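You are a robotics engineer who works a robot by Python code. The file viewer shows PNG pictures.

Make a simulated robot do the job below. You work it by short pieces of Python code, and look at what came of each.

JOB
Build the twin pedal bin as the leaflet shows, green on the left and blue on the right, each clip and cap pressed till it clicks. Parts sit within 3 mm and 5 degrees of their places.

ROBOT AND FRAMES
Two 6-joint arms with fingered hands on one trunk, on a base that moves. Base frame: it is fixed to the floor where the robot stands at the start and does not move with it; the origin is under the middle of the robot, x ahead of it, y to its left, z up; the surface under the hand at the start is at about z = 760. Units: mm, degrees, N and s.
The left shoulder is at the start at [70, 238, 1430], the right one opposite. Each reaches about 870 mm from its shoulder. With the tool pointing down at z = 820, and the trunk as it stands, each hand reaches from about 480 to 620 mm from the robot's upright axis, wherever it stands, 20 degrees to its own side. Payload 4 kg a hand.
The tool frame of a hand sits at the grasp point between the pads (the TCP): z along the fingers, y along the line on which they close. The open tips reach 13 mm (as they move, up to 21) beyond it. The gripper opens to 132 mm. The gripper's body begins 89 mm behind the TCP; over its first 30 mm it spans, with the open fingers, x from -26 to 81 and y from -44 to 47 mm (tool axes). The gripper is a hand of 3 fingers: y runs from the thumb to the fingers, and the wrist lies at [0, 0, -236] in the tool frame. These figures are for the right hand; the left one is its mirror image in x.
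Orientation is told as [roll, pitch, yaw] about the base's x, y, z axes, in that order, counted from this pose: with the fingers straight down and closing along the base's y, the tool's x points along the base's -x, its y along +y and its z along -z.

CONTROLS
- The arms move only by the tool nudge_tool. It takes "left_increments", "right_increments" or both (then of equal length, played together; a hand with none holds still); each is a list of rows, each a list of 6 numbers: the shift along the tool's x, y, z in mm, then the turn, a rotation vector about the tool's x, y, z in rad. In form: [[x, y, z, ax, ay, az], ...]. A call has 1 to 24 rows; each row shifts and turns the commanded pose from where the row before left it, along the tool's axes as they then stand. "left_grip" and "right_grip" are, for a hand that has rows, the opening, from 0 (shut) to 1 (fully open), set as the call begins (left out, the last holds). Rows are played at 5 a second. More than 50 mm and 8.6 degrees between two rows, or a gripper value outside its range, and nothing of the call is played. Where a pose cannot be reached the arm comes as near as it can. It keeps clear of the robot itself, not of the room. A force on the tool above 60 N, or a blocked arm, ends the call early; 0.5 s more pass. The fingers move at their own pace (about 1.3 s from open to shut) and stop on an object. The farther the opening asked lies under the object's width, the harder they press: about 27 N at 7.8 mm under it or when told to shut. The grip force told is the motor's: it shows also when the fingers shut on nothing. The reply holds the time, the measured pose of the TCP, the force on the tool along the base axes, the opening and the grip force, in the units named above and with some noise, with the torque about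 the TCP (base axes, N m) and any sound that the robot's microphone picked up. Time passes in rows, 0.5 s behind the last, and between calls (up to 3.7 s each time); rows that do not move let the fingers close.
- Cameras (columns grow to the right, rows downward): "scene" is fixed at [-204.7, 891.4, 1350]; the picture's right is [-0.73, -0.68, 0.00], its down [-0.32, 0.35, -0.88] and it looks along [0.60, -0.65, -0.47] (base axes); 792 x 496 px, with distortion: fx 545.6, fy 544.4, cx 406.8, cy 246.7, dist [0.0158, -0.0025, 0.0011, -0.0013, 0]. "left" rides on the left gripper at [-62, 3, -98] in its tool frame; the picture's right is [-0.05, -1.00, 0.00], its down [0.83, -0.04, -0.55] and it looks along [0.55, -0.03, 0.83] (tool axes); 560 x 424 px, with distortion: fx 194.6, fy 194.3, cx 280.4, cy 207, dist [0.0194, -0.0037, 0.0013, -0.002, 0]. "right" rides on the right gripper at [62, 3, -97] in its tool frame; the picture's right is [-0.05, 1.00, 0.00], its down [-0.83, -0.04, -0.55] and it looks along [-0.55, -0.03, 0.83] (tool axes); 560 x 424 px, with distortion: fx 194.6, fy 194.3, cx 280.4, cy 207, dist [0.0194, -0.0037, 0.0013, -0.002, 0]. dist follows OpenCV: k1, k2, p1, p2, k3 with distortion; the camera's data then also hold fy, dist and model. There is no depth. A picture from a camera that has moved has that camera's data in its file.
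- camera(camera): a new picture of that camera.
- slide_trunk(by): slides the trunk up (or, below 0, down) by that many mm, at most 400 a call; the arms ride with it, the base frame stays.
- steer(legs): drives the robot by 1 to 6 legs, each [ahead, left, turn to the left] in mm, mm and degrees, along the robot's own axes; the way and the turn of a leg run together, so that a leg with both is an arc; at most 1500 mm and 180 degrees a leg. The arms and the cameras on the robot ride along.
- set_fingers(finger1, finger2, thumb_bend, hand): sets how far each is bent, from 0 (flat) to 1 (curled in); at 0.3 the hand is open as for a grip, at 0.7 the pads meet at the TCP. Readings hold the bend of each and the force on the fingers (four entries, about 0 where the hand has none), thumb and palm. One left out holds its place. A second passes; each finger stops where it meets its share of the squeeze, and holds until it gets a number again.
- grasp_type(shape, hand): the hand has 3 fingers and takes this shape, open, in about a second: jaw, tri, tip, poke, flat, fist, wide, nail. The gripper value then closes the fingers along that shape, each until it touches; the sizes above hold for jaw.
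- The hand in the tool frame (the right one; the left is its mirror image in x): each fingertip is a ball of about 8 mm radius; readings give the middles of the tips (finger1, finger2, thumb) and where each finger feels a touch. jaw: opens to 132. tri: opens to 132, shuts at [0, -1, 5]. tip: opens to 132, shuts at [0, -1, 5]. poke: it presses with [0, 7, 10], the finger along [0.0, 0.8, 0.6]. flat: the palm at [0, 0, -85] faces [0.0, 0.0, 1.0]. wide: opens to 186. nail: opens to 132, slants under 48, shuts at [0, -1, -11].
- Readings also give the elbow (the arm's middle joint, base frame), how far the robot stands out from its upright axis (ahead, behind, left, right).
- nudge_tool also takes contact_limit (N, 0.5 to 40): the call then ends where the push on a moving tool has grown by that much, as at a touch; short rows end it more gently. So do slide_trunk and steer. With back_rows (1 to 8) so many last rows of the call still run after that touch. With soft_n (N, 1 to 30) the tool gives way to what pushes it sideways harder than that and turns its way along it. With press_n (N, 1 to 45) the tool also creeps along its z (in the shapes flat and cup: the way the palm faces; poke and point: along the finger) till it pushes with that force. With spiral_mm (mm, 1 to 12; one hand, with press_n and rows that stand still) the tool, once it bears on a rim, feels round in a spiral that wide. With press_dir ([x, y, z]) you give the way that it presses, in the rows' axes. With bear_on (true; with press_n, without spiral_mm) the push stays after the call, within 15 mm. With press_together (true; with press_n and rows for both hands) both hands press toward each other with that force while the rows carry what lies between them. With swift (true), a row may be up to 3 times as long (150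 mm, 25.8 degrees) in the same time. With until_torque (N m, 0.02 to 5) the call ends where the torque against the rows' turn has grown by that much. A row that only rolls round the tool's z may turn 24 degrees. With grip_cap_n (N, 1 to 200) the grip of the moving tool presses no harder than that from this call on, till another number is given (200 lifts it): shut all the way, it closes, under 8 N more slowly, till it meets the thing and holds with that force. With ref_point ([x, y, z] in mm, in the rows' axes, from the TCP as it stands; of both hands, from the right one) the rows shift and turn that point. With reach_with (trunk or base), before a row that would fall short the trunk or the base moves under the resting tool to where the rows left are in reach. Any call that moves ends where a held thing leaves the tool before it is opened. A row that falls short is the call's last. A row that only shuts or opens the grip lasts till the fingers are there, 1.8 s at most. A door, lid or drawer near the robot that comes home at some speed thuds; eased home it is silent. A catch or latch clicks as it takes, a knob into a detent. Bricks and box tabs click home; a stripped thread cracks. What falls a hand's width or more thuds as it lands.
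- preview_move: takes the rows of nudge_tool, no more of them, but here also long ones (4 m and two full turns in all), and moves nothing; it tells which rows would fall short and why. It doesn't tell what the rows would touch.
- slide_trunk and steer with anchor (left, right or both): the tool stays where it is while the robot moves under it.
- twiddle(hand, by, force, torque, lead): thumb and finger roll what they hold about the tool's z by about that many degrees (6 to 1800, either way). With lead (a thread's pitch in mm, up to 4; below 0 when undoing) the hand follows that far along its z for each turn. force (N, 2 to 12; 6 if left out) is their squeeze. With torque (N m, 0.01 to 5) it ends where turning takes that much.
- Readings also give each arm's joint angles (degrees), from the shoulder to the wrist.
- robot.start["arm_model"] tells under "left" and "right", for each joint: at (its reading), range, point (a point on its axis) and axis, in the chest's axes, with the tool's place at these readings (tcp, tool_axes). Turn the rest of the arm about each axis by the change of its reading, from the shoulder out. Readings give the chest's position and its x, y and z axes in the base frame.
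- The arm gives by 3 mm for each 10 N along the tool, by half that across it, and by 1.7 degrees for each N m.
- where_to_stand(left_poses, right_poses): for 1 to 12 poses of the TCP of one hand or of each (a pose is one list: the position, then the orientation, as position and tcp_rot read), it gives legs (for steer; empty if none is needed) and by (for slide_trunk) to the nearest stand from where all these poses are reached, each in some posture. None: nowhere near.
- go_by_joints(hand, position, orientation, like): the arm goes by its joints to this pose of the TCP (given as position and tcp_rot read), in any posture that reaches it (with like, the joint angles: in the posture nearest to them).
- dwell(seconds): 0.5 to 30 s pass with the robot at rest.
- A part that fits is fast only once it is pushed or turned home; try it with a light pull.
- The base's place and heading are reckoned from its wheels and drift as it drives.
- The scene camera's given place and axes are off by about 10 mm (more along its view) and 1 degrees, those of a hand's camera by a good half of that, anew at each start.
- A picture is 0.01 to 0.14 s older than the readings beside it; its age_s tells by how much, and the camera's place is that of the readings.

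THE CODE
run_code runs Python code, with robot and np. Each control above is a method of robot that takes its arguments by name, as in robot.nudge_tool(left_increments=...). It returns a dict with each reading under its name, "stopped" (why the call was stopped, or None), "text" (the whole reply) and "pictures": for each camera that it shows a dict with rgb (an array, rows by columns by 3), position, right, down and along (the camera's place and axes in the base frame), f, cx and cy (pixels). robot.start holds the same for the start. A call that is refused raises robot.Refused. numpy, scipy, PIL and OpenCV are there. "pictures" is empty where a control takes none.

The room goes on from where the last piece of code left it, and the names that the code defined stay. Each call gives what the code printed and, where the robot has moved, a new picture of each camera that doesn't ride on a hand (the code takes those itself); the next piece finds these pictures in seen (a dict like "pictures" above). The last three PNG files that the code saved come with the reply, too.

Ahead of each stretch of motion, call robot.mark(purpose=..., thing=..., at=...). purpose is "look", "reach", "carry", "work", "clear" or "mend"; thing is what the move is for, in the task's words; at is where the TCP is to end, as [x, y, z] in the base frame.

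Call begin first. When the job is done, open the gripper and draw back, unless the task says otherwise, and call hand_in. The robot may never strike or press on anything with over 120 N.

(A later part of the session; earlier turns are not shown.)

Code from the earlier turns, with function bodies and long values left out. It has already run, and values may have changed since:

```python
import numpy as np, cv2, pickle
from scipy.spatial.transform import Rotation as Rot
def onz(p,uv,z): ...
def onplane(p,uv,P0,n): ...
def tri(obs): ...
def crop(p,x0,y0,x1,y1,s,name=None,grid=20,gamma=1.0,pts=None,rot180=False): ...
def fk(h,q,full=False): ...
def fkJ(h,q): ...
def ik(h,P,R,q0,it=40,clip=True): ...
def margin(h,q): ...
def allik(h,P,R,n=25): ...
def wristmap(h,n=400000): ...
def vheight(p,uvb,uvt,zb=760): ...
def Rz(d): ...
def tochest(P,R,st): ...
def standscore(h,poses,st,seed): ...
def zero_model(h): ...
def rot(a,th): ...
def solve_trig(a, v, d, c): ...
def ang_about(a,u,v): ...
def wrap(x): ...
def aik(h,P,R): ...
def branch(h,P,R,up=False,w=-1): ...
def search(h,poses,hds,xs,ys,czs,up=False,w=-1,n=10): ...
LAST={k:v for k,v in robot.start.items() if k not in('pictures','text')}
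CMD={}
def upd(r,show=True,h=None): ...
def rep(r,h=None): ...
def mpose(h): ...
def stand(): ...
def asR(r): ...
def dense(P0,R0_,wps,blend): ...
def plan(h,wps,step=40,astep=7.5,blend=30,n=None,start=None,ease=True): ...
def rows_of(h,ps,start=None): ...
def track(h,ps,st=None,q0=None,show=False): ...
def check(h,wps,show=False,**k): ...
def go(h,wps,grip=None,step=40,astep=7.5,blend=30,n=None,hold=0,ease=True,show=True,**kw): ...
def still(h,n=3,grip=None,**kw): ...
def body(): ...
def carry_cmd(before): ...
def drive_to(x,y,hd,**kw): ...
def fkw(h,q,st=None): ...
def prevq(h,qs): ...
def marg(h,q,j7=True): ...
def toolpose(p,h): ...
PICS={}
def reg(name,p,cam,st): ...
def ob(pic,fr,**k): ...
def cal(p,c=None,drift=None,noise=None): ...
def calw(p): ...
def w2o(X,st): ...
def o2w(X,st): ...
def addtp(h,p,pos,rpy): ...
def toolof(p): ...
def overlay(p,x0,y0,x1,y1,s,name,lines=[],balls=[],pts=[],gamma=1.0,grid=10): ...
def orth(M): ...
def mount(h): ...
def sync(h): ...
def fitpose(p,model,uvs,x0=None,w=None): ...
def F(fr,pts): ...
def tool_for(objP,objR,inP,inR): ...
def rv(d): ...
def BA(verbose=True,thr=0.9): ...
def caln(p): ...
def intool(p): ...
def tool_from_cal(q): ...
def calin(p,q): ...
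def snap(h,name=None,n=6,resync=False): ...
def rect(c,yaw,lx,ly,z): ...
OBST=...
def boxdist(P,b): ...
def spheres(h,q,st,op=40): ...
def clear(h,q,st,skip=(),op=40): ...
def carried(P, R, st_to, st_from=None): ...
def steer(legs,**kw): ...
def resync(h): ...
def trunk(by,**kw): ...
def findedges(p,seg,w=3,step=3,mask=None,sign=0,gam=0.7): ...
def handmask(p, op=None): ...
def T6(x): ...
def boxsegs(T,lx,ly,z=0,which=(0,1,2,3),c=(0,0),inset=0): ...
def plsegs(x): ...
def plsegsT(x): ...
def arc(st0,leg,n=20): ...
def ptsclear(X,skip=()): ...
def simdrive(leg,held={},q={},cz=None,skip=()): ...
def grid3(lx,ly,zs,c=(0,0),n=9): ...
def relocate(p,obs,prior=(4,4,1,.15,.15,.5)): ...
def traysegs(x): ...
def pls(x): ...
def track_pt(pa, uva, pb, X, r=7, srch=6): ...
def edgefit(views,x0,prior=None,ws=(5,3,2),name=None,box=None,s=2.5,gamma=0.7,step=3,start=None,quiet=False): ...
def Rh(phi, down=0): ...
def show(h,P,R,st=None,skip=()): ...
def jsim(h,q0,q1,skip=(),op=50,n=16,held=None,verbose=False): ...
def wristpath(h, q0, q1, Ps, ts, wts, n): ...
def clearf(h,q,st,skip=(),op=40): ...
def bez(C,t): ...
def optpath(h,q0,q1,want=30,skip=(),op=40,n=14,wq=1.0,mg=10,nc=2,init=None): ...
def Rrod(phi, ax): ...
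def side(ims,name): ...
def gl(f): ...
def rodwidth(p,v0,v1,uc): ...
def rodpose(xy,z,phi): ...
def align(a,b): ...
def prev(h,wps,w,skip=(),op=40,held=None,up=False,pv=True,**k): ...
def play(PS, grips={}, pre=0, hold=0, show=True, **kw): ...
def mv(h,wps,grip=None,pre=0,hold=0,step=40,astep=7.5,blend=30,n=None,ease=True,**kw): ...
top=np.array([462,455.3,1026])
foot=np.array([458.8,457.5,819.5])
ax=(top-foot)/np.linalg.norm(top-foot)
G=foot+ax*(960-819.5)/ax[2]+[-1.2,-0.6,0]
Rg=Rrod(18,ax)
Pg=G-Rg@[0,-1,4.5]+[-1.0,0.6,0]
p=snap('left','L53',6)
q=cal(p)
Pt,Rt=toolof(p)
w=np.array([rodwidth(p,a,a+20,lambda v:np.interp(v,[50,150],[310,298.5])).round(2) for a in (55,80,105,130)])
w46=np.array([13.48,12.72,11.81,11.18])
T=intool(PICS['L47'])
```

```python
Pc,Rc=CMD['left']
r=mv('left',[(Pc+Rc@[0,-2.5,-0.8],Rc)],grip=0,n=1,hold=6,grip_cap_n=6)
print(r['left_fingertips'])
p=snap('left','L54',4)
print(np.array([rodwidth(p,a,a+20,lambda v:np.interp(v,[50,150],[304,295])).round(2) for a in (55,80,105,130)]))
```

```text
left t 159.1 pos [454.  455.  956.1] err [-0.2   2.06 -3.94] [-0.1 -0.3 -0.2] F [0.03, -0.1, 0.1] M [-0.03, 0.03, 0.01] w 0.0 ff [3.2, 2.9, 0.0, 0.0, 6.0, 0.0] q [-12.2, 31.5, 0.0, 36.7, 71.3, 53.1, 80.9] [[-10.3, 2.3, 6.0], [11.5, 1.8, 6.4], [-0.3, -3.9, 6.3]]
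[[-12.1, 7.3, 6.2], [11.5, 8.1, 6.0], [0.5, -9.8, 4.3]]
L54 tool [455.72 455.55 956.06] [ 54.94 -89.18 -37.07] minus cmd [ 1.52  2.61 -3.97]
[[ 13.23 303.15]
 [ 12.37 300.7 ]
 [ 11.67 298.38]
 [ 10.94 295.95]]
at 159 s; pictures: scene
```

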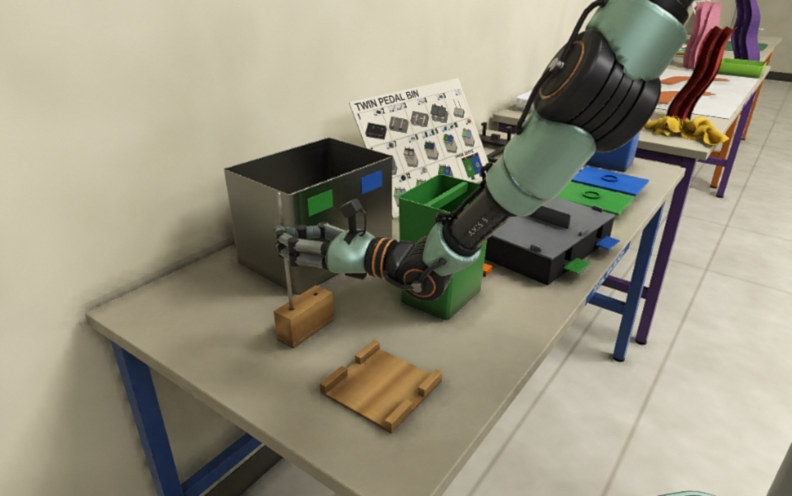

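```python
Pc,Rc=CMD['left']
robot.mark(purpose='carry',thing='rod for the left (green) side',at=[393,-58,1075])
r=mv('left',[(Pc+ax*35,Rc)],step=12,hold=1)
print(r['left_fingertips'])
p=snap('left','L55',4)
print(np.array([rodwidth(p,a,a+20,lambda v:np.interp(v,[50,150],[304,295])).round(2) for a in (55,80,105,130)]))
side([crop(PICS[k],240,30,340,350,3,None,20) for k in ['L54','L55']],'a.png')
```

```text
left t 160.3 pos [455.8 452.6 990.2] err [ 1.06  0.03 -4.83] [-0.2 -0.2 -0.3] F [-0.1, 0.5, -0.6] M [0.01, 0.03, 0.0] w 0.5 ff [2.8, 3.1, 0.0, 0.0, 5.9, 0.0] q [-22.4, 35.7, 0.0, 54.4, 85.4, 52.2, 69.2] [[-11.4, 2.1, 5.9], [11.5, 1.4, 6.6], [0.1, -4.2, 7.1]]
[[-12.2, 8.2, 5.3], [11.5, 8.1, 6.0], [0.5, -9.8, 4.3]]
L55 tool [454.78 453.96 989.27] [ 42.86 -89.04 -24.99] minus cmd [ 0.04  1.39 -5.76]
[[ 13.25 304.28]
 [ 12.39 301.7 ]
 [ 11.75 299.09]
 [ 10.88 296.5 ]]
at 160 s; pictures: scene, a.png
```

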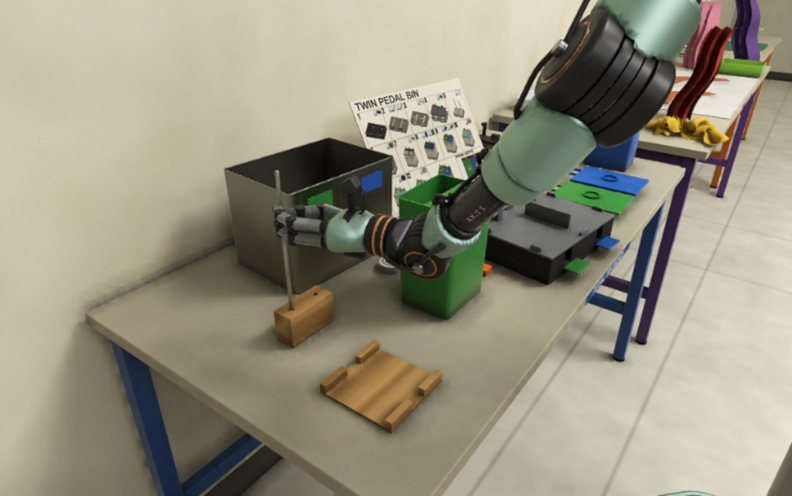

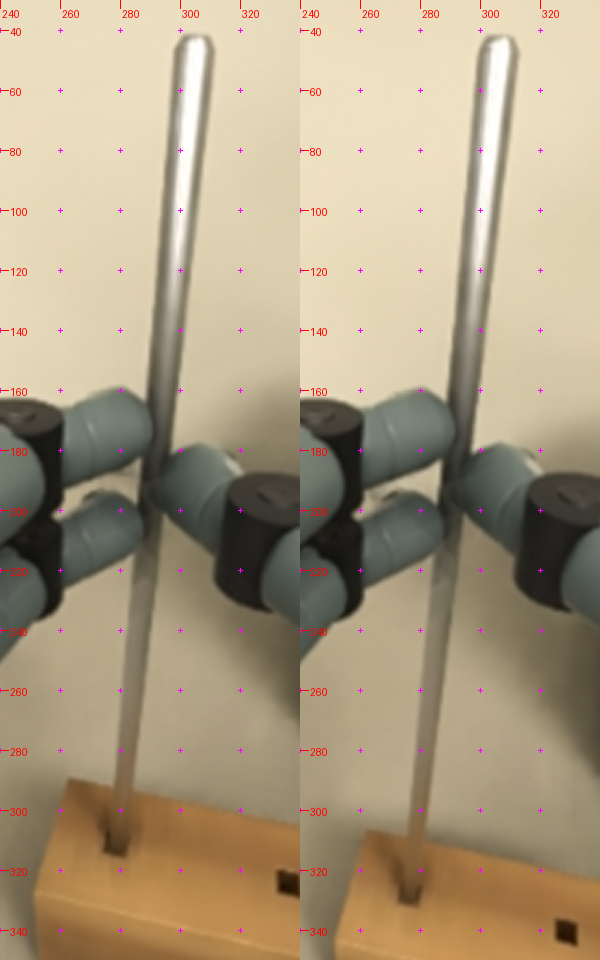

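```python
Pc,Rc=CMD['left']; del OBST['rod1']
gL=np.array([398.5,-61.2,866])
wps=[(Pc+ax*88,Rc),rodpose((484,320),1090,14),rodpose((488,130),1087,0),rodpose((460,10),1083,-14),rodpose(gL-[1.5,0,0],1071,-25)]
prev('left',wps,1,op=6,held=np.c_[np.linspace(-66,190,12),np.zeros(12),np.full(12,6)],step=36,blend=40)
```

```text
[ 455.  452. 1013.] [-27.  39.   0.  62.  93.  53.  64.] 39 (101, 'gbucket', 'wrist') (3, 'block')
[ 456.  452. 1049.] [-34.  44.   0.  73. 103.  56.  57.] 32 (113, 'gbucket', 'wrist') (39, 'block')
[ 459.  435. 1079.] [-39.  49.   0.  82. 111.  60.  52.] 27 (116, 'gbucket', 'wrist') (69, 'block')
[ 465.  401. 1086.] [-37.  48.   0.  86. 112.  60.  47.] 29 (98, 'gbucket', 'wrist') (76, 'block')
[ 471.  365. 1088.] [-33.  44.   0.  88. 110.  58.  42.] 33 (81, 'gbucket', 'wrist') (80, 'block')
[ 477.  330. 1089.] [-30.  41.   0.  89. 108.  56.  37.] 36 (70, 'gbucket', 'wrist') (78, 'shell')
[ 480.  294. 1089.] [-27.  37.   0.  90. 106.  54.  33.] 39 (66, 'gbucket', 'wrist') (77, 'shell')
[ 481.  258. 1089.] [-24.  33.   0.  91. 103.  51.  31.] 42 (66, 'gbucket', 'wrist') (73, 'gbucket')
[ 482.  222. 1088.] [-21.  29.   0.  91.  99.  48.  28.] 45 (67, 'gbucket', 'wrist') (69, 'gbucket')
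[ 482.  186. 1088.] [-19.  26.   0.  91.  96.  44.  26.] 47 (68, 'gbucket', 'wrist') (66, 'gbucket')
[ 482.  150. 1087.] [-16.  22.   0.  90.  93.  41.  24.] 45 (69, 'gbucket', 'hand') (62, 'gbucket')
[ 479.  114. 1086.] [-14.  18.   0.  90.  89.  37.  24.] 41 (68, 'gbucket', 'hand') (56, 'gbucket')
[ 471.   79. 1085.] [-13.  15.   0.  90.  84.  33.  25.] 38 (70, 'gbucket', 'hand') (65, 'gbucket')
[ 463.   44. 1084.] [-12.  12.   0.  90.  78.  29.  26.] 35 (75, 'gbucket', 'hand') (81, 'tray')
[ 450.   11. 1082.] [-12.   9.   0.  89.  71.  25.  30.] 32 (83, 'gbucket', 'hand') (67, 'tray')
[ 429.  -18. 1078.] [-13.   6.   0.  90.  62.  22.  36.] 29 (92, 'gbucket', 'hand') (41, 'tubes')
[ 405.  -45. 1073.] [-14.   3.   0.  90.  49.  19.  45.] 24 (104, 'gbucket', 'hand') (15, 'tubes')
[ 393.  -58. 1071.] [-14.   1.   0.  90.  42.  18.  50.] 21 (111, 'gbucket', 'hand') (13, 'tubes')
18 every row is in reach
left fingertips at the last pose, as now bent (base frame): [[401.0, -52.0, 1083.0], [402.0, -53.0, 1059.0], [393.0, -68.0, 1071.0]]
at 160 s; pictures: scene
```

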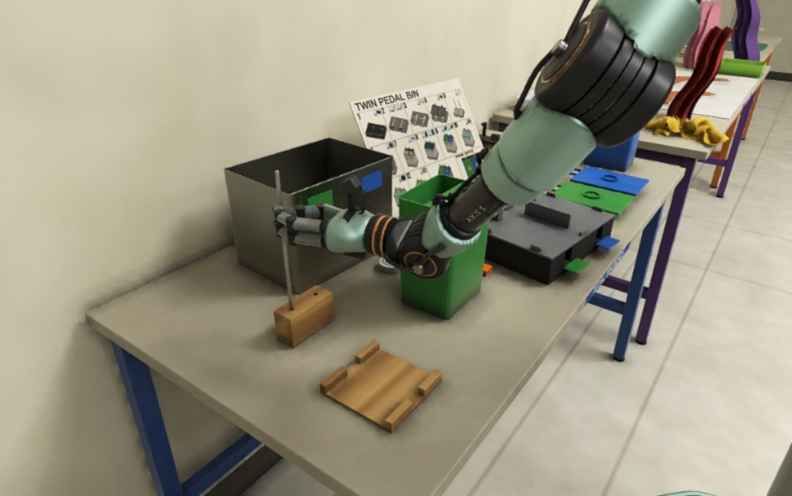

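```python
robot.mark(purpose='carry',thing='rod for the left (green) side',at=wps[-1][0].round().tolist())
r=mv('left',wps,step=34,blend=40,hold=2)
p=snap('left','L56',6); q=cal(p); s=snap('scene','S4',8); qs=cal(s)
side([crop(q,255,320,300,365,16,None,5,0.8),crop(qs,482,175,520,220,16,None,5,0.7)],'a.png')
print(np.array([rodwidth(p,a,a+20,lambda v:np.interp(v,[50,150],[304,295])).round(2) for a in (55,80,105)]))
```

```text
left t 165.4 pos [ 393.6  -56.5 1070.2] err [ 0.17  1.93 -0.8 ] [-0.1 -0.3 -0.1] F [0.19, -0.1, -0.54] M [-0.01, 0.0, 0.0] w 0.0 ff [3.1, 2.8, 0.0, 0.0, 5.9, 0.1] q [-14.7, 1.5, 0.0, 90.7, 41.8, 18.6, 51.1] [[-11.0, 1.8, 7.0], [12.3, 1.7, 7.4], [0.4, -3.9, 6.8]]
L56 tool [ 392.73  -57.45 1069.48] [159.76 -89.89 175.19] minus cmd [-0.71  0.98 -1.52]
[[  6.43 301.35]
 [  6.99 299.41]
 [  8.42 297.71]]
at 165 s; pictures: scene, a.png
```

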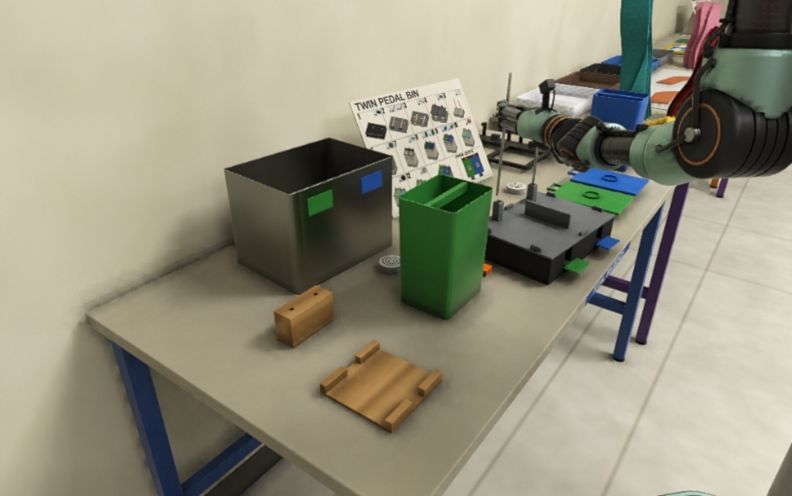

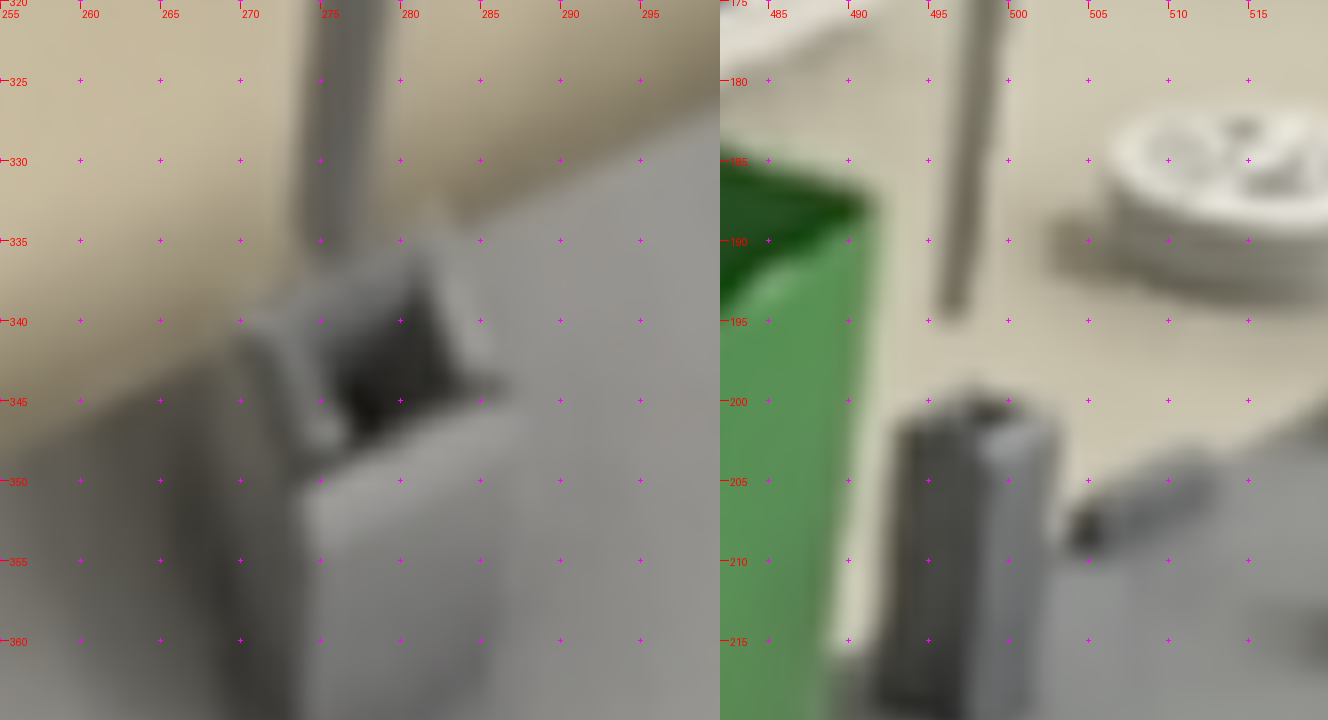

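```python
qw=calw(p); Pt,Rt=toolof(p)
g3,e1=tri([(qw,(278.5,342.4)),(qs,(498.2,201.2))]); t3,e2=tri([(qw,(275.4,335.0)),(qs,(496.5,194.8))])
print(w2o(g3,4),e1,w2o(t3,4),e2,'diff',t3-g3)
tipT=Rt.T@(w2o(t3,4)-Pt); print('tip in tool',tipT)
print(onz(q,[(278.5,342.4)],867.6),onz(q,[(275.4,335.0)],Pt[2]-186))
```

```text
[396.99 -60.91 868.28] [1.3, 0.7] [400.29 -57.52 883.22] [1.8, 0.8] diff [ 3.24  3.44 14.95]
tip in tool [186.27   3.01   6.53]
[395.87 -61.59 867.6 ] [398.42 -58.13 883.48]
at 165 s; pictures: none, as the robot has not moved
```

```python
grpT=np.array([0,-1,7.3]); Pc,Rc=CMD['left']; Q=align(Rt@(tipT-grpT),[0,0,-1]); Rn=Q@Rc
tipnew=Pc+Rc@tipT+np.array([-3.1,-3.8,-12.5]); Pn=tipnew-Rn@tipT; print(Pn-Pc)
robot.mark(purpose='carry',thing='rod into the left guide',at=[392,-58,972])
r=mv('left',[(Pn,Rn)],n=2,hold=1)
p=snap('left','L57',6); q=cal(p); s=snap('scene','S5',8); qs=cal(s)
side([crop(q,255,320,300,365,16,None,5,0.8),crop(qs,482,175,520,220,16,None,5,0.7)],'a.png')
```

```text
[ -1.73   0.13 -12.49]
left t 166.2 pos [ 391.   -57.9 1059.2] err [-0.71  0.41  0.69] [-0.2 -0.3 -0.2] F [0.3, 0.2, -1.7] M [0.0, 0.0, 0.0] w 0.0 ff [3.0, 2.9, 0.0, 0.0, 5.9, 0.1] q [-14.2, 1.1, 0.0, 87.8, 36.9, 20.7, 57.3] [[-10.5, 1.3, 6.6], [11.7, 1.2, 6.5], [-1.0, -5.0, 6.8]]
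L57 tool [ 391.11  -56.23 1059.42] [-107.54  -88.59   82.5 ] minus cmd [-0.59  2.08  0.91]
at 166 s; pictures: scene, a.png
```

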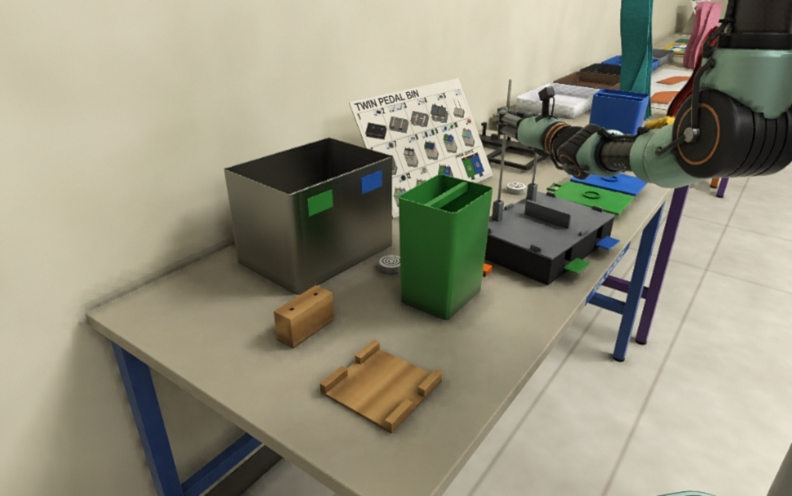

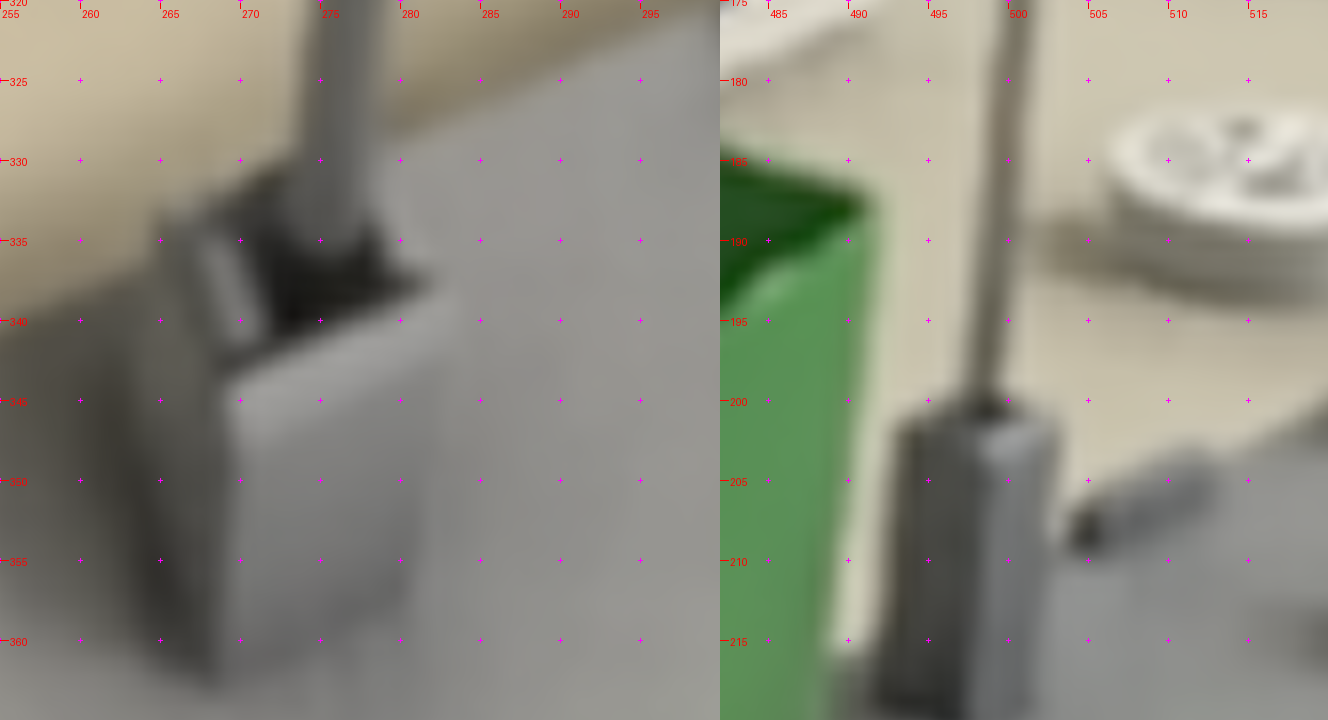

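```python
Pc,Rc=CMD['left']
r=mv('left',[(Pc+[0.4,1.4,-3],Rc),(Pc+[0.0,1.0,-87],Rc)],step=8,blend=2,ease=False,contact_limit=2.2)
p=snap('left','L58',6); q=cal(p); s=snap('scene','S6',8); qs=cal(s)
side([crop(q,220,20,360,380,2.5,None,20,0.8),crop(qs,470,70,590,230,5.6,None,10,0.7)],'a.png')
```

```text
left t 170.2 pos [392.4 -56.9 973.3] err [0.69 0.41 1.79] [-0.2 -0.4 -0.2] F [-0.4, -0.4, 1.7] M [0.01, -0.01, 0.01] w 0.0 ff [3.0, 2.9, 0.0, 0.1, 5.8, 0.1] q [-5.5, 1.0, 0.0, 61.8, 20.8, 35.9, 75.1] [[-11.3, 2.5, 6.6], [11.9, 1.8, 7.3], [0.3, -4.3, 7.1]]
L58 tool [391.54 -56.31 972.94] [-109.96  -88.7    84.85] minus cmd [-0.17  0.99  1.43]
at 170 s; pictures: scene, a.png
```

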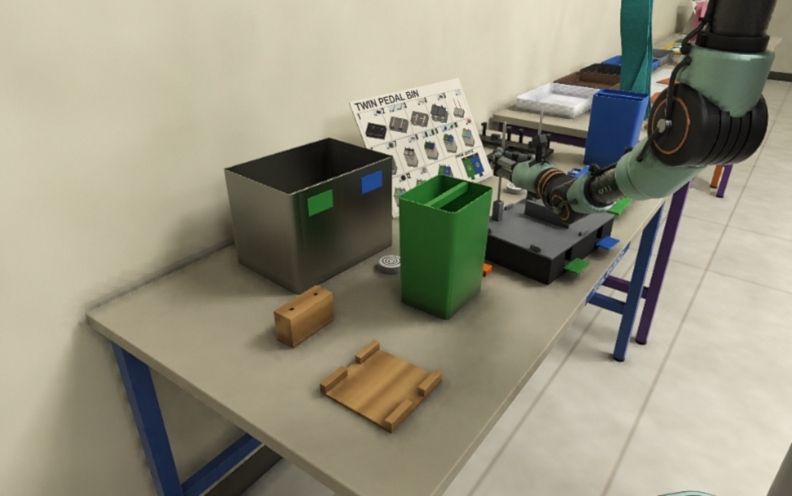

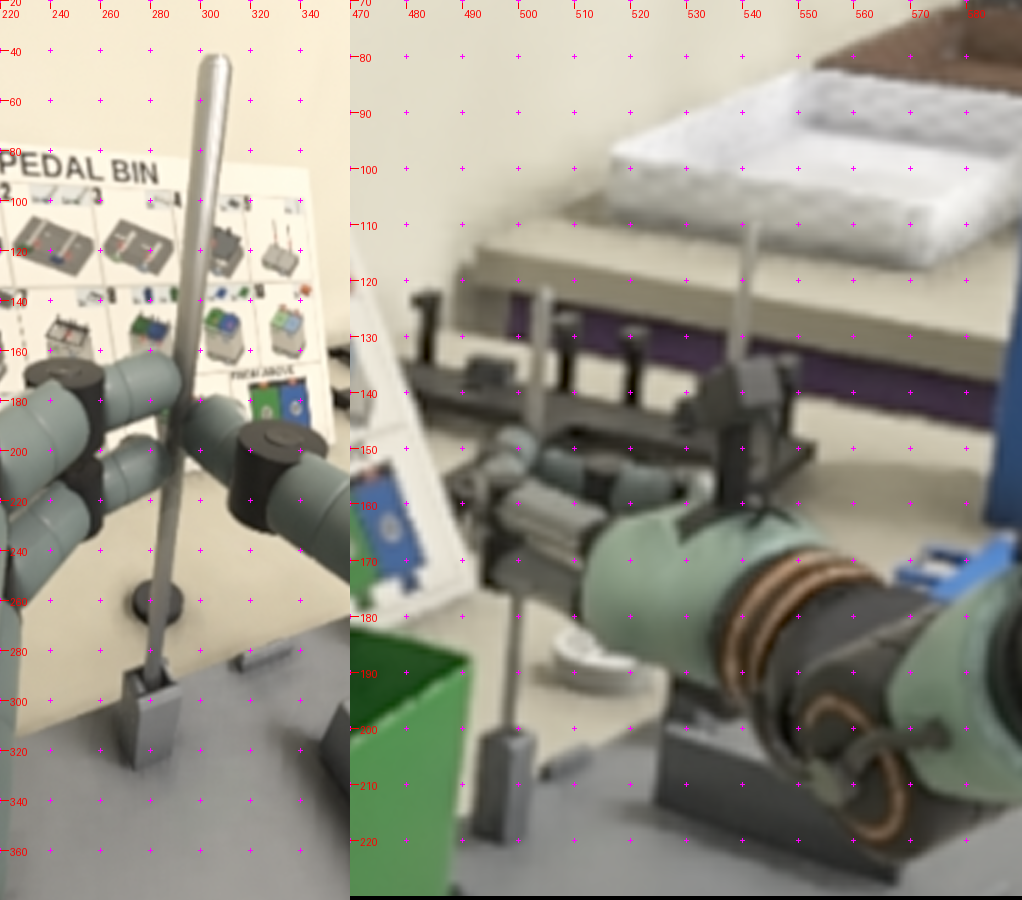

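```python
crop(PICS['L42'],280,150,560,400,4,'a.png',grid=20,gamma=0.7)
crop(PICS['L41'],0,0,260,130,5,'b.png',grid=20,gamma=0.6)
crop(PICS['S6'],210,125,410,305,6,'c.png',grid=20,gamma=0.6);
```

```text
at 170 s; pictures: a.png, b.png, c.png
```

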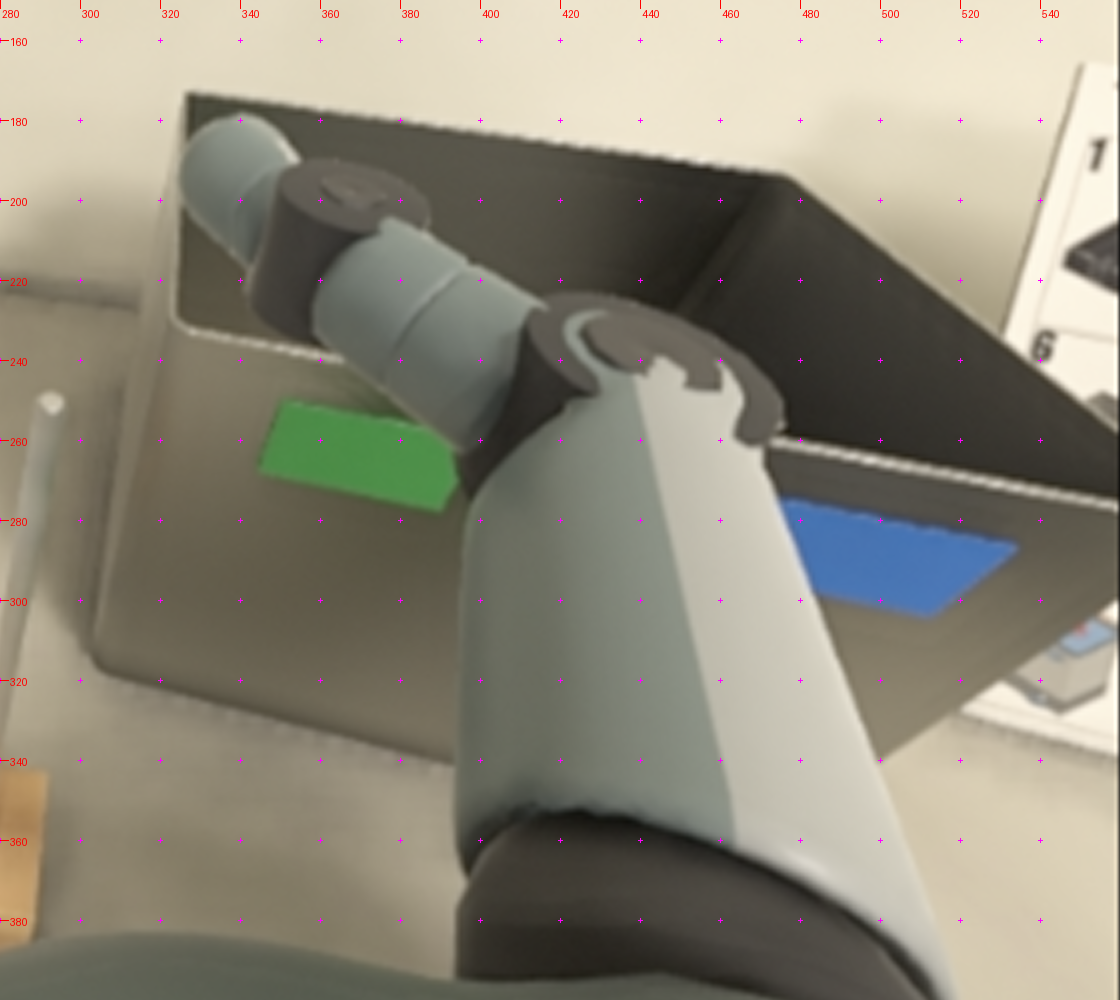

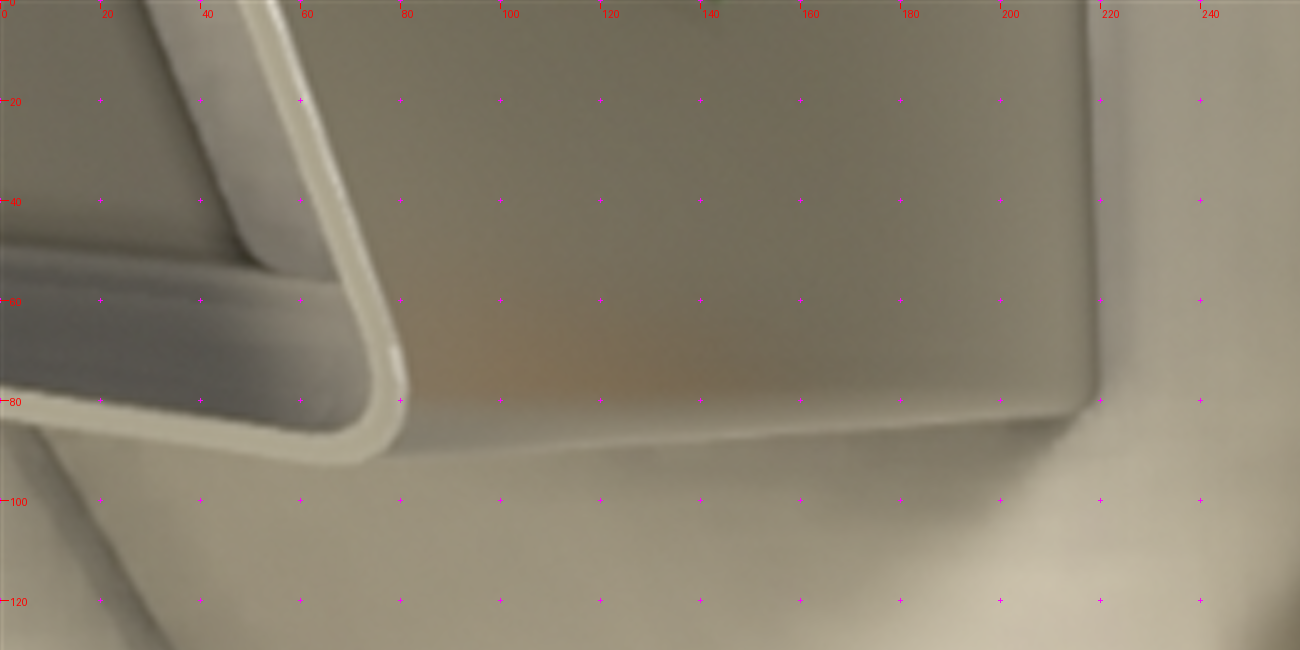

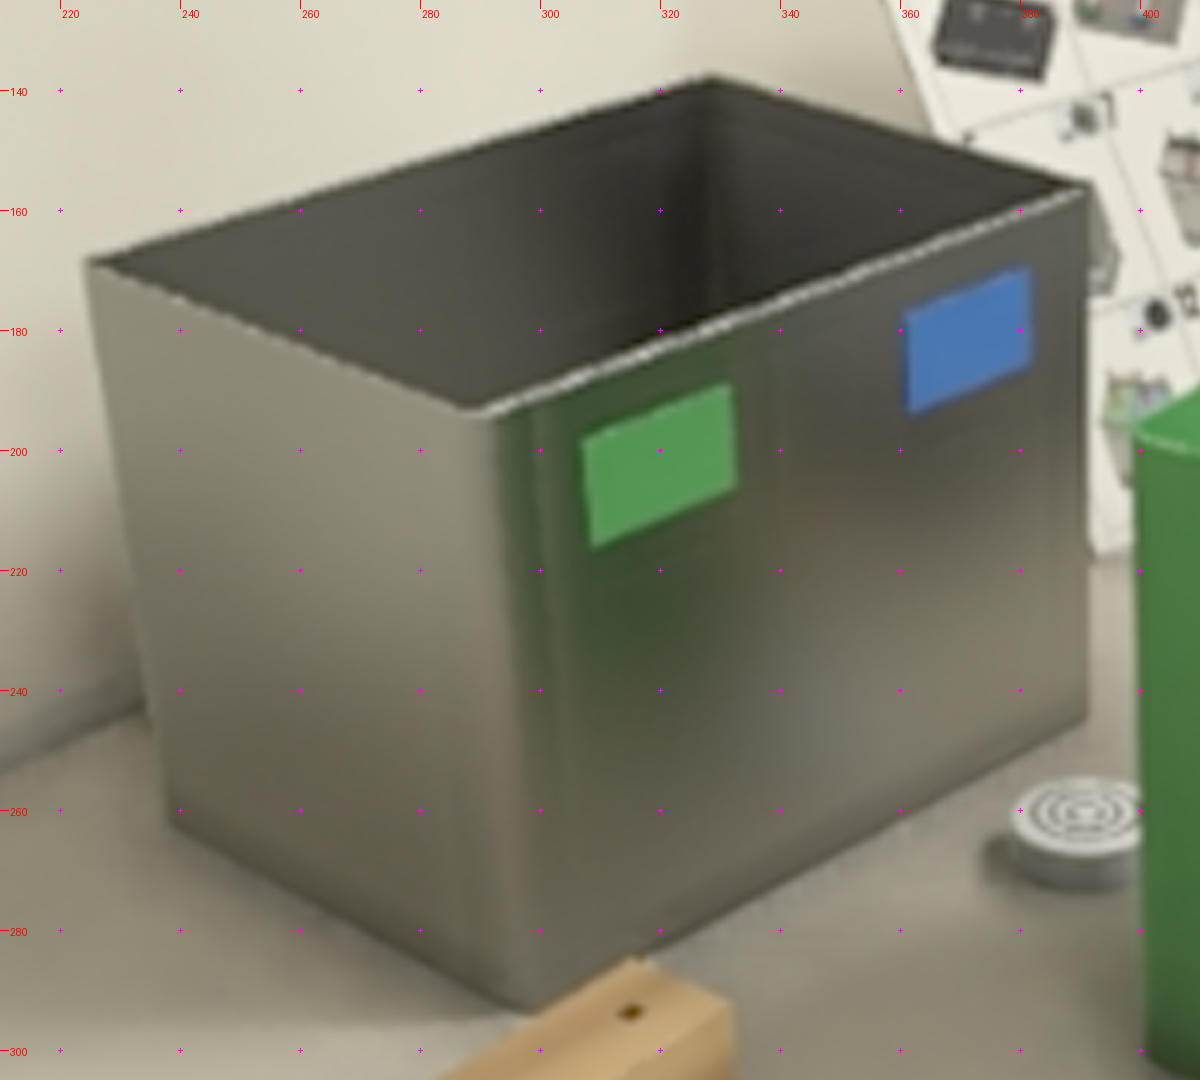

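```python
def shellT(x): return lambda P: Rz(x[2])@np.array(P,float)+[x[0],x[1],0]
def edge(x,side,z,a=-1,b=1,off=0):
    # side: 'F','B','L','R'; a..b share of the length; off: inward offset
    T=shellT(x); lx,ly=x[3]/2,x[4]/2
    if side in 'FB':
        X=(-lx+off) if side=='F' else (lx-off); return (T([X,a*(ly-12),z]),T([X,b*(ly-12),z]))
    Y=(ly-off) if side=='L' else (-ly+off); return (T([a*(lx-12),Y,z]),T([b*(lx-12),Y,z]))
x0=np.array([666,243,2.7,200,280,972.])
p42=calw(PICS['L42']); p41=calw(PICS['L41']); p52=calw(PICS['L52']); ps6=cal(PICS['S6'])
v42=(p42,lambda x:[edge(x,'B',x[5],off=3),edge(x,'R',x[5],-.5,1,off=3),edge(x,'F',x[5],-.4,.3,off=3),edge(x,'F',760,.3,1)],handmask(PICS['L42']))
v41=(p41,lambda x:[edge(x,'F',x[5],.6,1,off=3),edge(x,'L',x[5],-1,-.7,off=3),edge(x,'F',760,.2,1)],None)
vs=(ps6,lambda x:[edge(x,'B',x[5],off=3),edge(x,'R',x[5],off=3),edge(x,'L',x[5],off=3),edge(x,'F',x[5],off=3),edge(x,'F',760,-1,.7),edge(x,'L',760)],None)
xs=edgefit([v42,v41,vs],x0,prior=[10,10,3,5,5,5],ws=(6,4,2.5),name=['a.png','b.png','c.png'],box=[(280,150,560,400),(0,0,260,130),(210,125,410,305)],s=[3,3,4])
```

```text
fit [652.98 247.63   2.63 194.7  277.38 971.18] +- [0.45 0.3  0.16 0.81 0.59 0.21] [(0, 0, 42, 0.1, 0.1), (0, 1, 25, 0.2, 0.2), (0, 2, 1, 0.6, 0.6), (0, 3, 17, 0.2, 0.2), (1, 0, 10, -0.5, 1.3), (1, 1, 14, 0.0, 0.1), (1, 2, 22, 0.3, 0.3), (2, 0, 31, -0.1, 0.1), (2, 1, 19, -0.2, 0.2), (2, 2, 19, 0.5, 0.5), (2, 3, 32, 0.2, 0.2), (2, 4, 26, -0.7, 0.7), (2, 5, 19, -0.6, 0.6)]
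at 170 s; pictures: a.png, b.png, c.png
```

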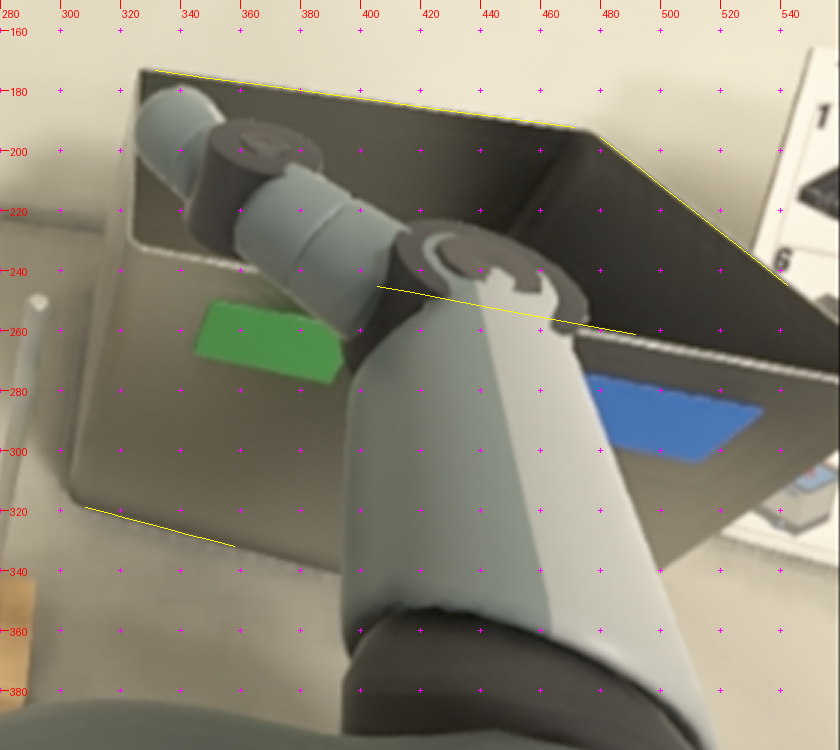

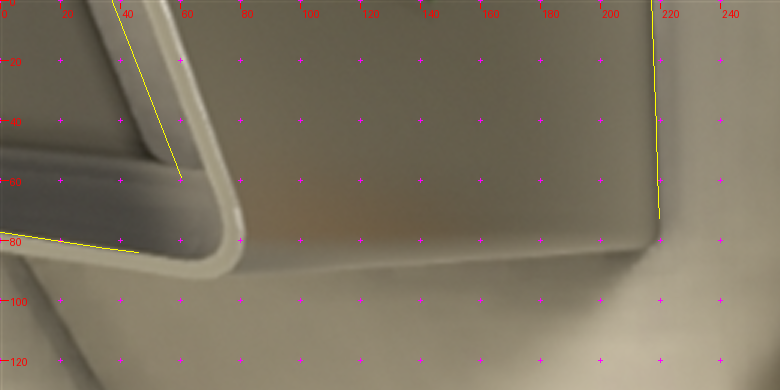

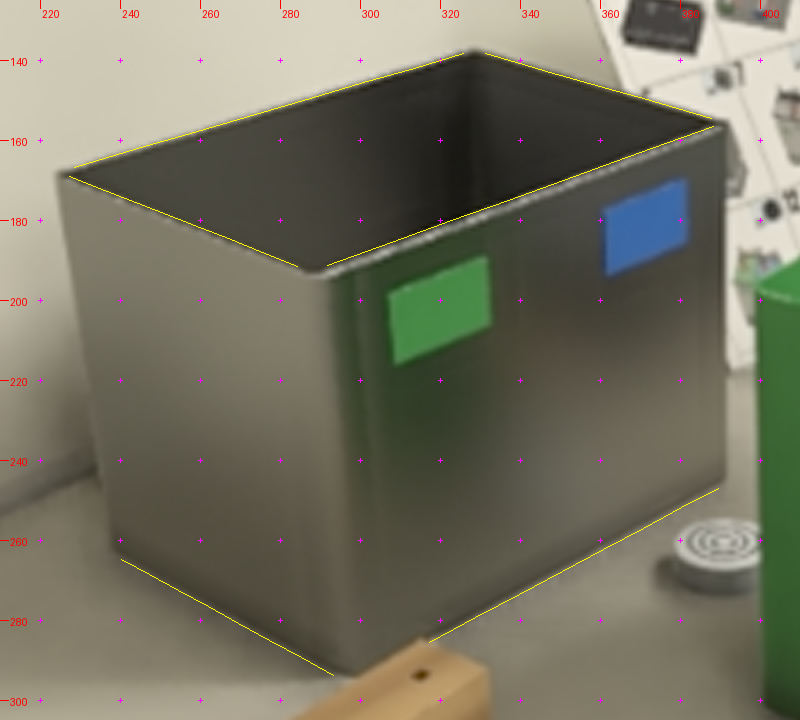

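```python
Z180=rv([0,0,180])
def Rr(phi,down): return Rh(phi,down)@Z180
OBST['shell']=((651,247.5),2.6,200,280,760,973); OBST['rodL']=((397,-61),0,10,10,780,1043)
st0=(0,0,0,1493)
for th in (35,45,55,65):
  for x in (500,560,620,680,740):
    out=[]
    for w in (-1,1):
        m=[]
        for z in (950,1013,1100,1180,1255):
            ql=branch('left',*tochest(np.array([x,137.5,z]),Rh(0,th),st0),False,w)
            m.append(round(marg('left',ql)))
        out.append(m)
    print(th,x,out)
ql=branch('left',*tochest(np.array([620,137.5,1100]),Rh(0,45),st0),False,-1); print(ql)
for q_ in aik('right',*tochest(np.array([620,-137.5,1100]),Rr(0,45),st0)): print(q_.round(0),marg('right',q_))
```

```text
35 500 [[-16, -26, -48, -80, -147], [-16, -26, -48, -80, -147]]
35 560 [[-11, -19, -33, -49, -67], [-11, -19, -33, -49, -67]]
35 620 [[-7, -12, -21, -31, -40], [-7, -12, -21, -31, -40]]
35 680 [[-2, -7, -13, -18, -21], [-2, -7, -13, -18, -21]]
35 740 [[1, 3, -3, -5, -5], [1, 3, -3, -5, -5]]
45 500 [[-18, -28, -49, -76, -108], [-18, -28, -49, -76, -108]]
45 560 [[-12, -20, -32, -46, -57], [-12, -20, -32, -46, -57]]
45 620 [[-7, -13, -21, -28, -31], [-7, -13, -21, -28, -31]]
45 680 [[-1, -5, -10, -13, -13], [-1, -5, -10, -13, -13]]
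45 740 [[-1, 6, 1, 0, 1], [-1, 1, -1, -1, -1]]
55 500 [[-18, -28, -45, -64, -79], [-18, -28, -45, -64, -79]]
55 560 [[-12, -18, -29, -38, -43], [-12, -18, -29, -38, -43]]
55 620 [[-7, -11, -18, -21, -20], [-7, -11, -18, -21, -20]]
55 680 [[3, -2, -5, -6, -4], [-1, -2, -5, -6, -4]]
55 740 [[-99, 11, 7, 7, 9], [-99, -3, -3, -3, -3]]
65 500 [[-17, -25, -38, -50, -55], [-17, -25, -38, -50, -55]]
65 560 [[-10, -16, -24, -28, -28], [-10, -16, -24, -28, -28]]
65 620 [[-3, -7, -11, -12, -9], [-3, -7, -11, -12, -9]]
65 680 [[9, 4, 2, 2, 5], [-4, -4, -3, -2, -2]]
65 740 [[-99, -3, 13, 12, 12], [-99, -6, -6, -6, -6]]
[  8.24 -19.56   0.    99.63 -17.7  -62.54  86.35]
[ -70.  200.    0.  100. -165.   34.   96.] -52.74293362091214
[-70. 200.   0. 100.  15. -34. -84.] -52.74293362091214
[  8. -20.   0. 100. 162.  62. -94.] -20.9258839950946
[  8. -20.   0. 100. -18. -62.  86.] -20.9258839950946
at 170 s; pictures: none, as the robot has not moved
```

```python
def RL(phi,th,al): return Rh(phi,th)@rv([al,0,0])
def RR(phi,th,al): return Rr(phi,th)@rv([al,0,0])
print(RL(0,50,10)[:,2],RR(0,50,10)[:,2])
for al in (8,12):
 for th in (45,55,65):
  for x in (600,640,680,720):
    m=[]
    for z in (950,1013,1100,1180,1255):
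        ql=branch('left',*tochest(np.array([x,137.5,z]),RL(0,th,al),st0),False,-1)
        m.append(round(marg('left',ql)))
    print(al,th,x,m,ql.round(0) if ql is not None else None)
```

```text
[ 0.63 -0.17 -0.75] [ 0.63  0.17 -0.75]
8 45 600 [0, -4, -10, -16, -19] [ 19. -20.   0. 118. -10. -92.  81.]
8 45 640 [2, -1, -6, -9, -9] [ 24. -16.   0. 109.  -7. -89.  85.]
8 45 680 [6, 3, 0, -2, -1] [ 30. -13.   0. 100.  -5. -85.  87.]
8 45 720 [13, 9, 6, 5, 7] [ 37. -11.   0.  89.  -3. -81.  89.]
8 55 600 [0, -3, -8, -11, -11] [  26.  -17.    0.  112.   -9. -104.   85.]
8 55 640 [3, 0, -2, -3, -1] [  32.  -14.    0.  103.   -6. -100.   88.]
8 55 680 [9, 6, 4, 4, 7] [ 38. -11.   0.  93.  -4. -95.  90.]
8 55 720 [10, 13, 11, 11, 13] [ 44. -10.   0.  81.  -2. -90.  91.]
8 65 600 [2, -1, -4, -4, -1] [  34.  -14.    0.  104.   -7. -113.   90.]
8 65 640 [7, 5, 3, 4, 6] [  39.  -12.    0.   94.   -4. -109.   92.]
8 65 680 [15, 11, 10, 11, 12] [  45.  -10.    0.   83.   -1. -103.   93.]
8 65 720 [-99, 16, 16, 15, 15] [ 52.  -8.   0.  70.   0. -97.  94.]
12 45 600 [5, 2, -3, -8, -9] [ 19. -15.   0. 118.  -1. -93.  83.]
12 45 640 [6, 4, 0, -2, -1] [ 25. -12.   0. 109.   1. -90.  86.]
12 45 680 [10, 7, 5, 4, 6] [ 31. -10.   0. 100.   2. -86.  87.]
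12 45 720 [17, 13, 10, 10, 13] [ 37.  -8.   0.  89.   4. -81.  88.]
12 55 600 [5, 2, -2, -4, -2] [  27.  -13.    0.  112.   -1. -104.   88.]
12 55 640 [8, 5, 3, 3, 6] [  32.  -10.    0.  103.    2. -100.   90.]
12 55 680 [13, 10, 9, 10, 12] [ 38.  -9.   0.  93.   3. -95.  91.]
12 55 720 [9, 17, 15, 16, 16] [ 44.  -7.   0.  81.   5. -90.  91.]
12 65 600 [6, 4, 2, 2, 2] [  34.  -11.    0.  105.    1. -113.   92.]
12 65 640 [11, 9, 8, 9, 7] [  39.   -9.    0.   94.    3. -108.   93.]
12 65 680 [18, 15, 14, 16, 12] [  45.   -7.    0.   83.    5. -103.   94.]
12 65 720 [-99, 18, 17, 17, 17] [ 52.  -6.   0.  70.   6. -97.  94.]
at 170 s; pictures: none, as the robot has not moved
```

```python
def rel(P,R,st=None):
    st=st or stand(); Q=Rz(st[2]); return Q@np.array(P,float)+[st[0],st[1],0],Q@R
TH,AL,XR=55,10,720
PLr,RLr=rel([XR,137.5,1135],RL(0,TH,AL)); PRr,RRr=rel([XR,-137.5,1135],RR(0,TH,AL))
ql1=branch('left',*tochest(PLr,RLr,stand()),False,-1); qr1=branch('right',*tochest(PRr,RRr,stand()),False,-1); print(PLr,ql1,PRr,qr1)
Pc,Rc=CMD['left']; Pa=Pc-Rc[:,2]*25+[0,0,45]
qa=branch('left',*tochest(Pa,Rc,stand()),False,1); print(qa)
C,cst=optpath('left',qa,ql1,want=38,wq=0.6,mg=9,init=np.array([0,0,20,0,0,0,0,0,20,0,0,0.]))
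pv=fkw('left',qa); PP=[]
for t in np.linspace(0,1,17)[1:]:
    q=bez(C,t); P,R=fkw('left',q); PP.append((P,R))
    print(q.round(0),P.round(0),round(marg('left',q)),clear('left',q,stand(),(),op=40),round(np.linalg.norm(P-pv[0])),round(np.degrees(Rot.from_matrix(pv[1].T@R).magnitude()),1)); pv=(P,R)
print(jsim('right',LAST['right_joint angles'],qr1,op=132))
```

```text
[ 435.59 -282.8  1135.  ] [ 35.35  -7.63   0.    73.1    2.4  -73.63  89.35] [ 270.86 -503.   1135.  ] [ 35.38  -7.76   0.    73.     2.4  -73.54  89.44]
[-14.34   0.22   0.    79.35  26.49  27.43  67.53]
[-13.   3.   0.  84.  25.  23.  68.] [ 391.  -57. 1052.] 24 (27, 'rodL', 'dist') 43 4.3
[-12.   5.   0.  88.  24.  18.  69.] [ 407.  -70. 1082.] 28 (29, 'rodL', 'dist') 36 3.4
[-10.   6.   0.  90.  22.  12.  70.] [ 420.  -85. 1105.] 29 (48, 'rodL', 'dist') 31 2.8
[-7.  7.  0. 93. 21.  6. 71.] [ 431. -101. 1123.] 30 (55, 'rodL', 'hand') 26 2.5
[-5.  7.  0. 94. 19. -0. 73.] [ 440. -117. 1135.] 30 (62, 'rodL', 'hand') 23 2.7
[-2.  6.  0. 95. 17. -6. 74.] [ 448. -134. 1143.] 29 (71, 'rodL', 'hand') 20 3.1
[  1.   5.   0.  95.  16. -13.  75.] [ 455. -151. 1147.] 28 (81, 'rodL', 'hand') 19 3.6
[  4.   4.   0.  94.  14. -20.  77.] [ 461. -168. 1148.] 27 (91, 'rodL', 'hand') 18 4.2
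[  8.   3.   0.  93.  13. -27.  78.] [ 465. -186. 1147.] 24 (100, 'rodR', 'dist') 18 4.7
[ 11.   1.   0.  91.  11. -34.  80.] [ 466. -204. 1144.] 21 (101, 'rodR', 'dist') 18 5.2
[ 15.  -1.   0.  89.  10. -41.  82.] [ 466. -222. 1140.] 17 (104, 'rodR', 'dist') 18 5.5
[ 19.  -2.   0.  87.   8. -47.  83.] [ 462. -239. 1137.] 15 (104, 'rodR', 'dist') 18 5.8
[ 23.  -4.   0.  84.   7. -54.  85.] [ 457. -254. 1135.] 14 (100, 'rodR', 'dist') 17 5.9
[ 27.  -5.   0.  80.   5. -61.  86.] [ 450. -268. 1133.] 13 (98, 'rodR', 'dist') 15 6.0
[ 31.  -7.   0.  77.   4. -67.  88.] [ 442. -277. 1133.] 13 (97, 'rodR', 'dist') 12 6.0
[ 35.  -8.   0.  73.   2. -74.  89.] [ 436. -283. 1135.] 13 (99, 'rodR', 'dist') 9 6.0
((250, 'bbucket', 'dist'), [array([-146., -473., 1082.]), array([-131., -529., 1102.]), array([-125., -581., 1123.]), array([-127., -628., 1140.]), array([-133., -667., 1151.]), array([-141., -699., 1154.]), array([-145., -721., 1149.]), array([-143., -735., 1136.]), array([-129., -740., 1117.]), array([-103., -735., 1096.]), array([ -62., -721., 1077.]), array([  -9., -698., 1064.]), array([  56., -664., 1061.]), array([ 128., -621., 1071.]), array([ 201., -567., 1096.]), array([ 271., -503., 1135.])])
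at 170 s; pictures: none, as the robot has not moved
```

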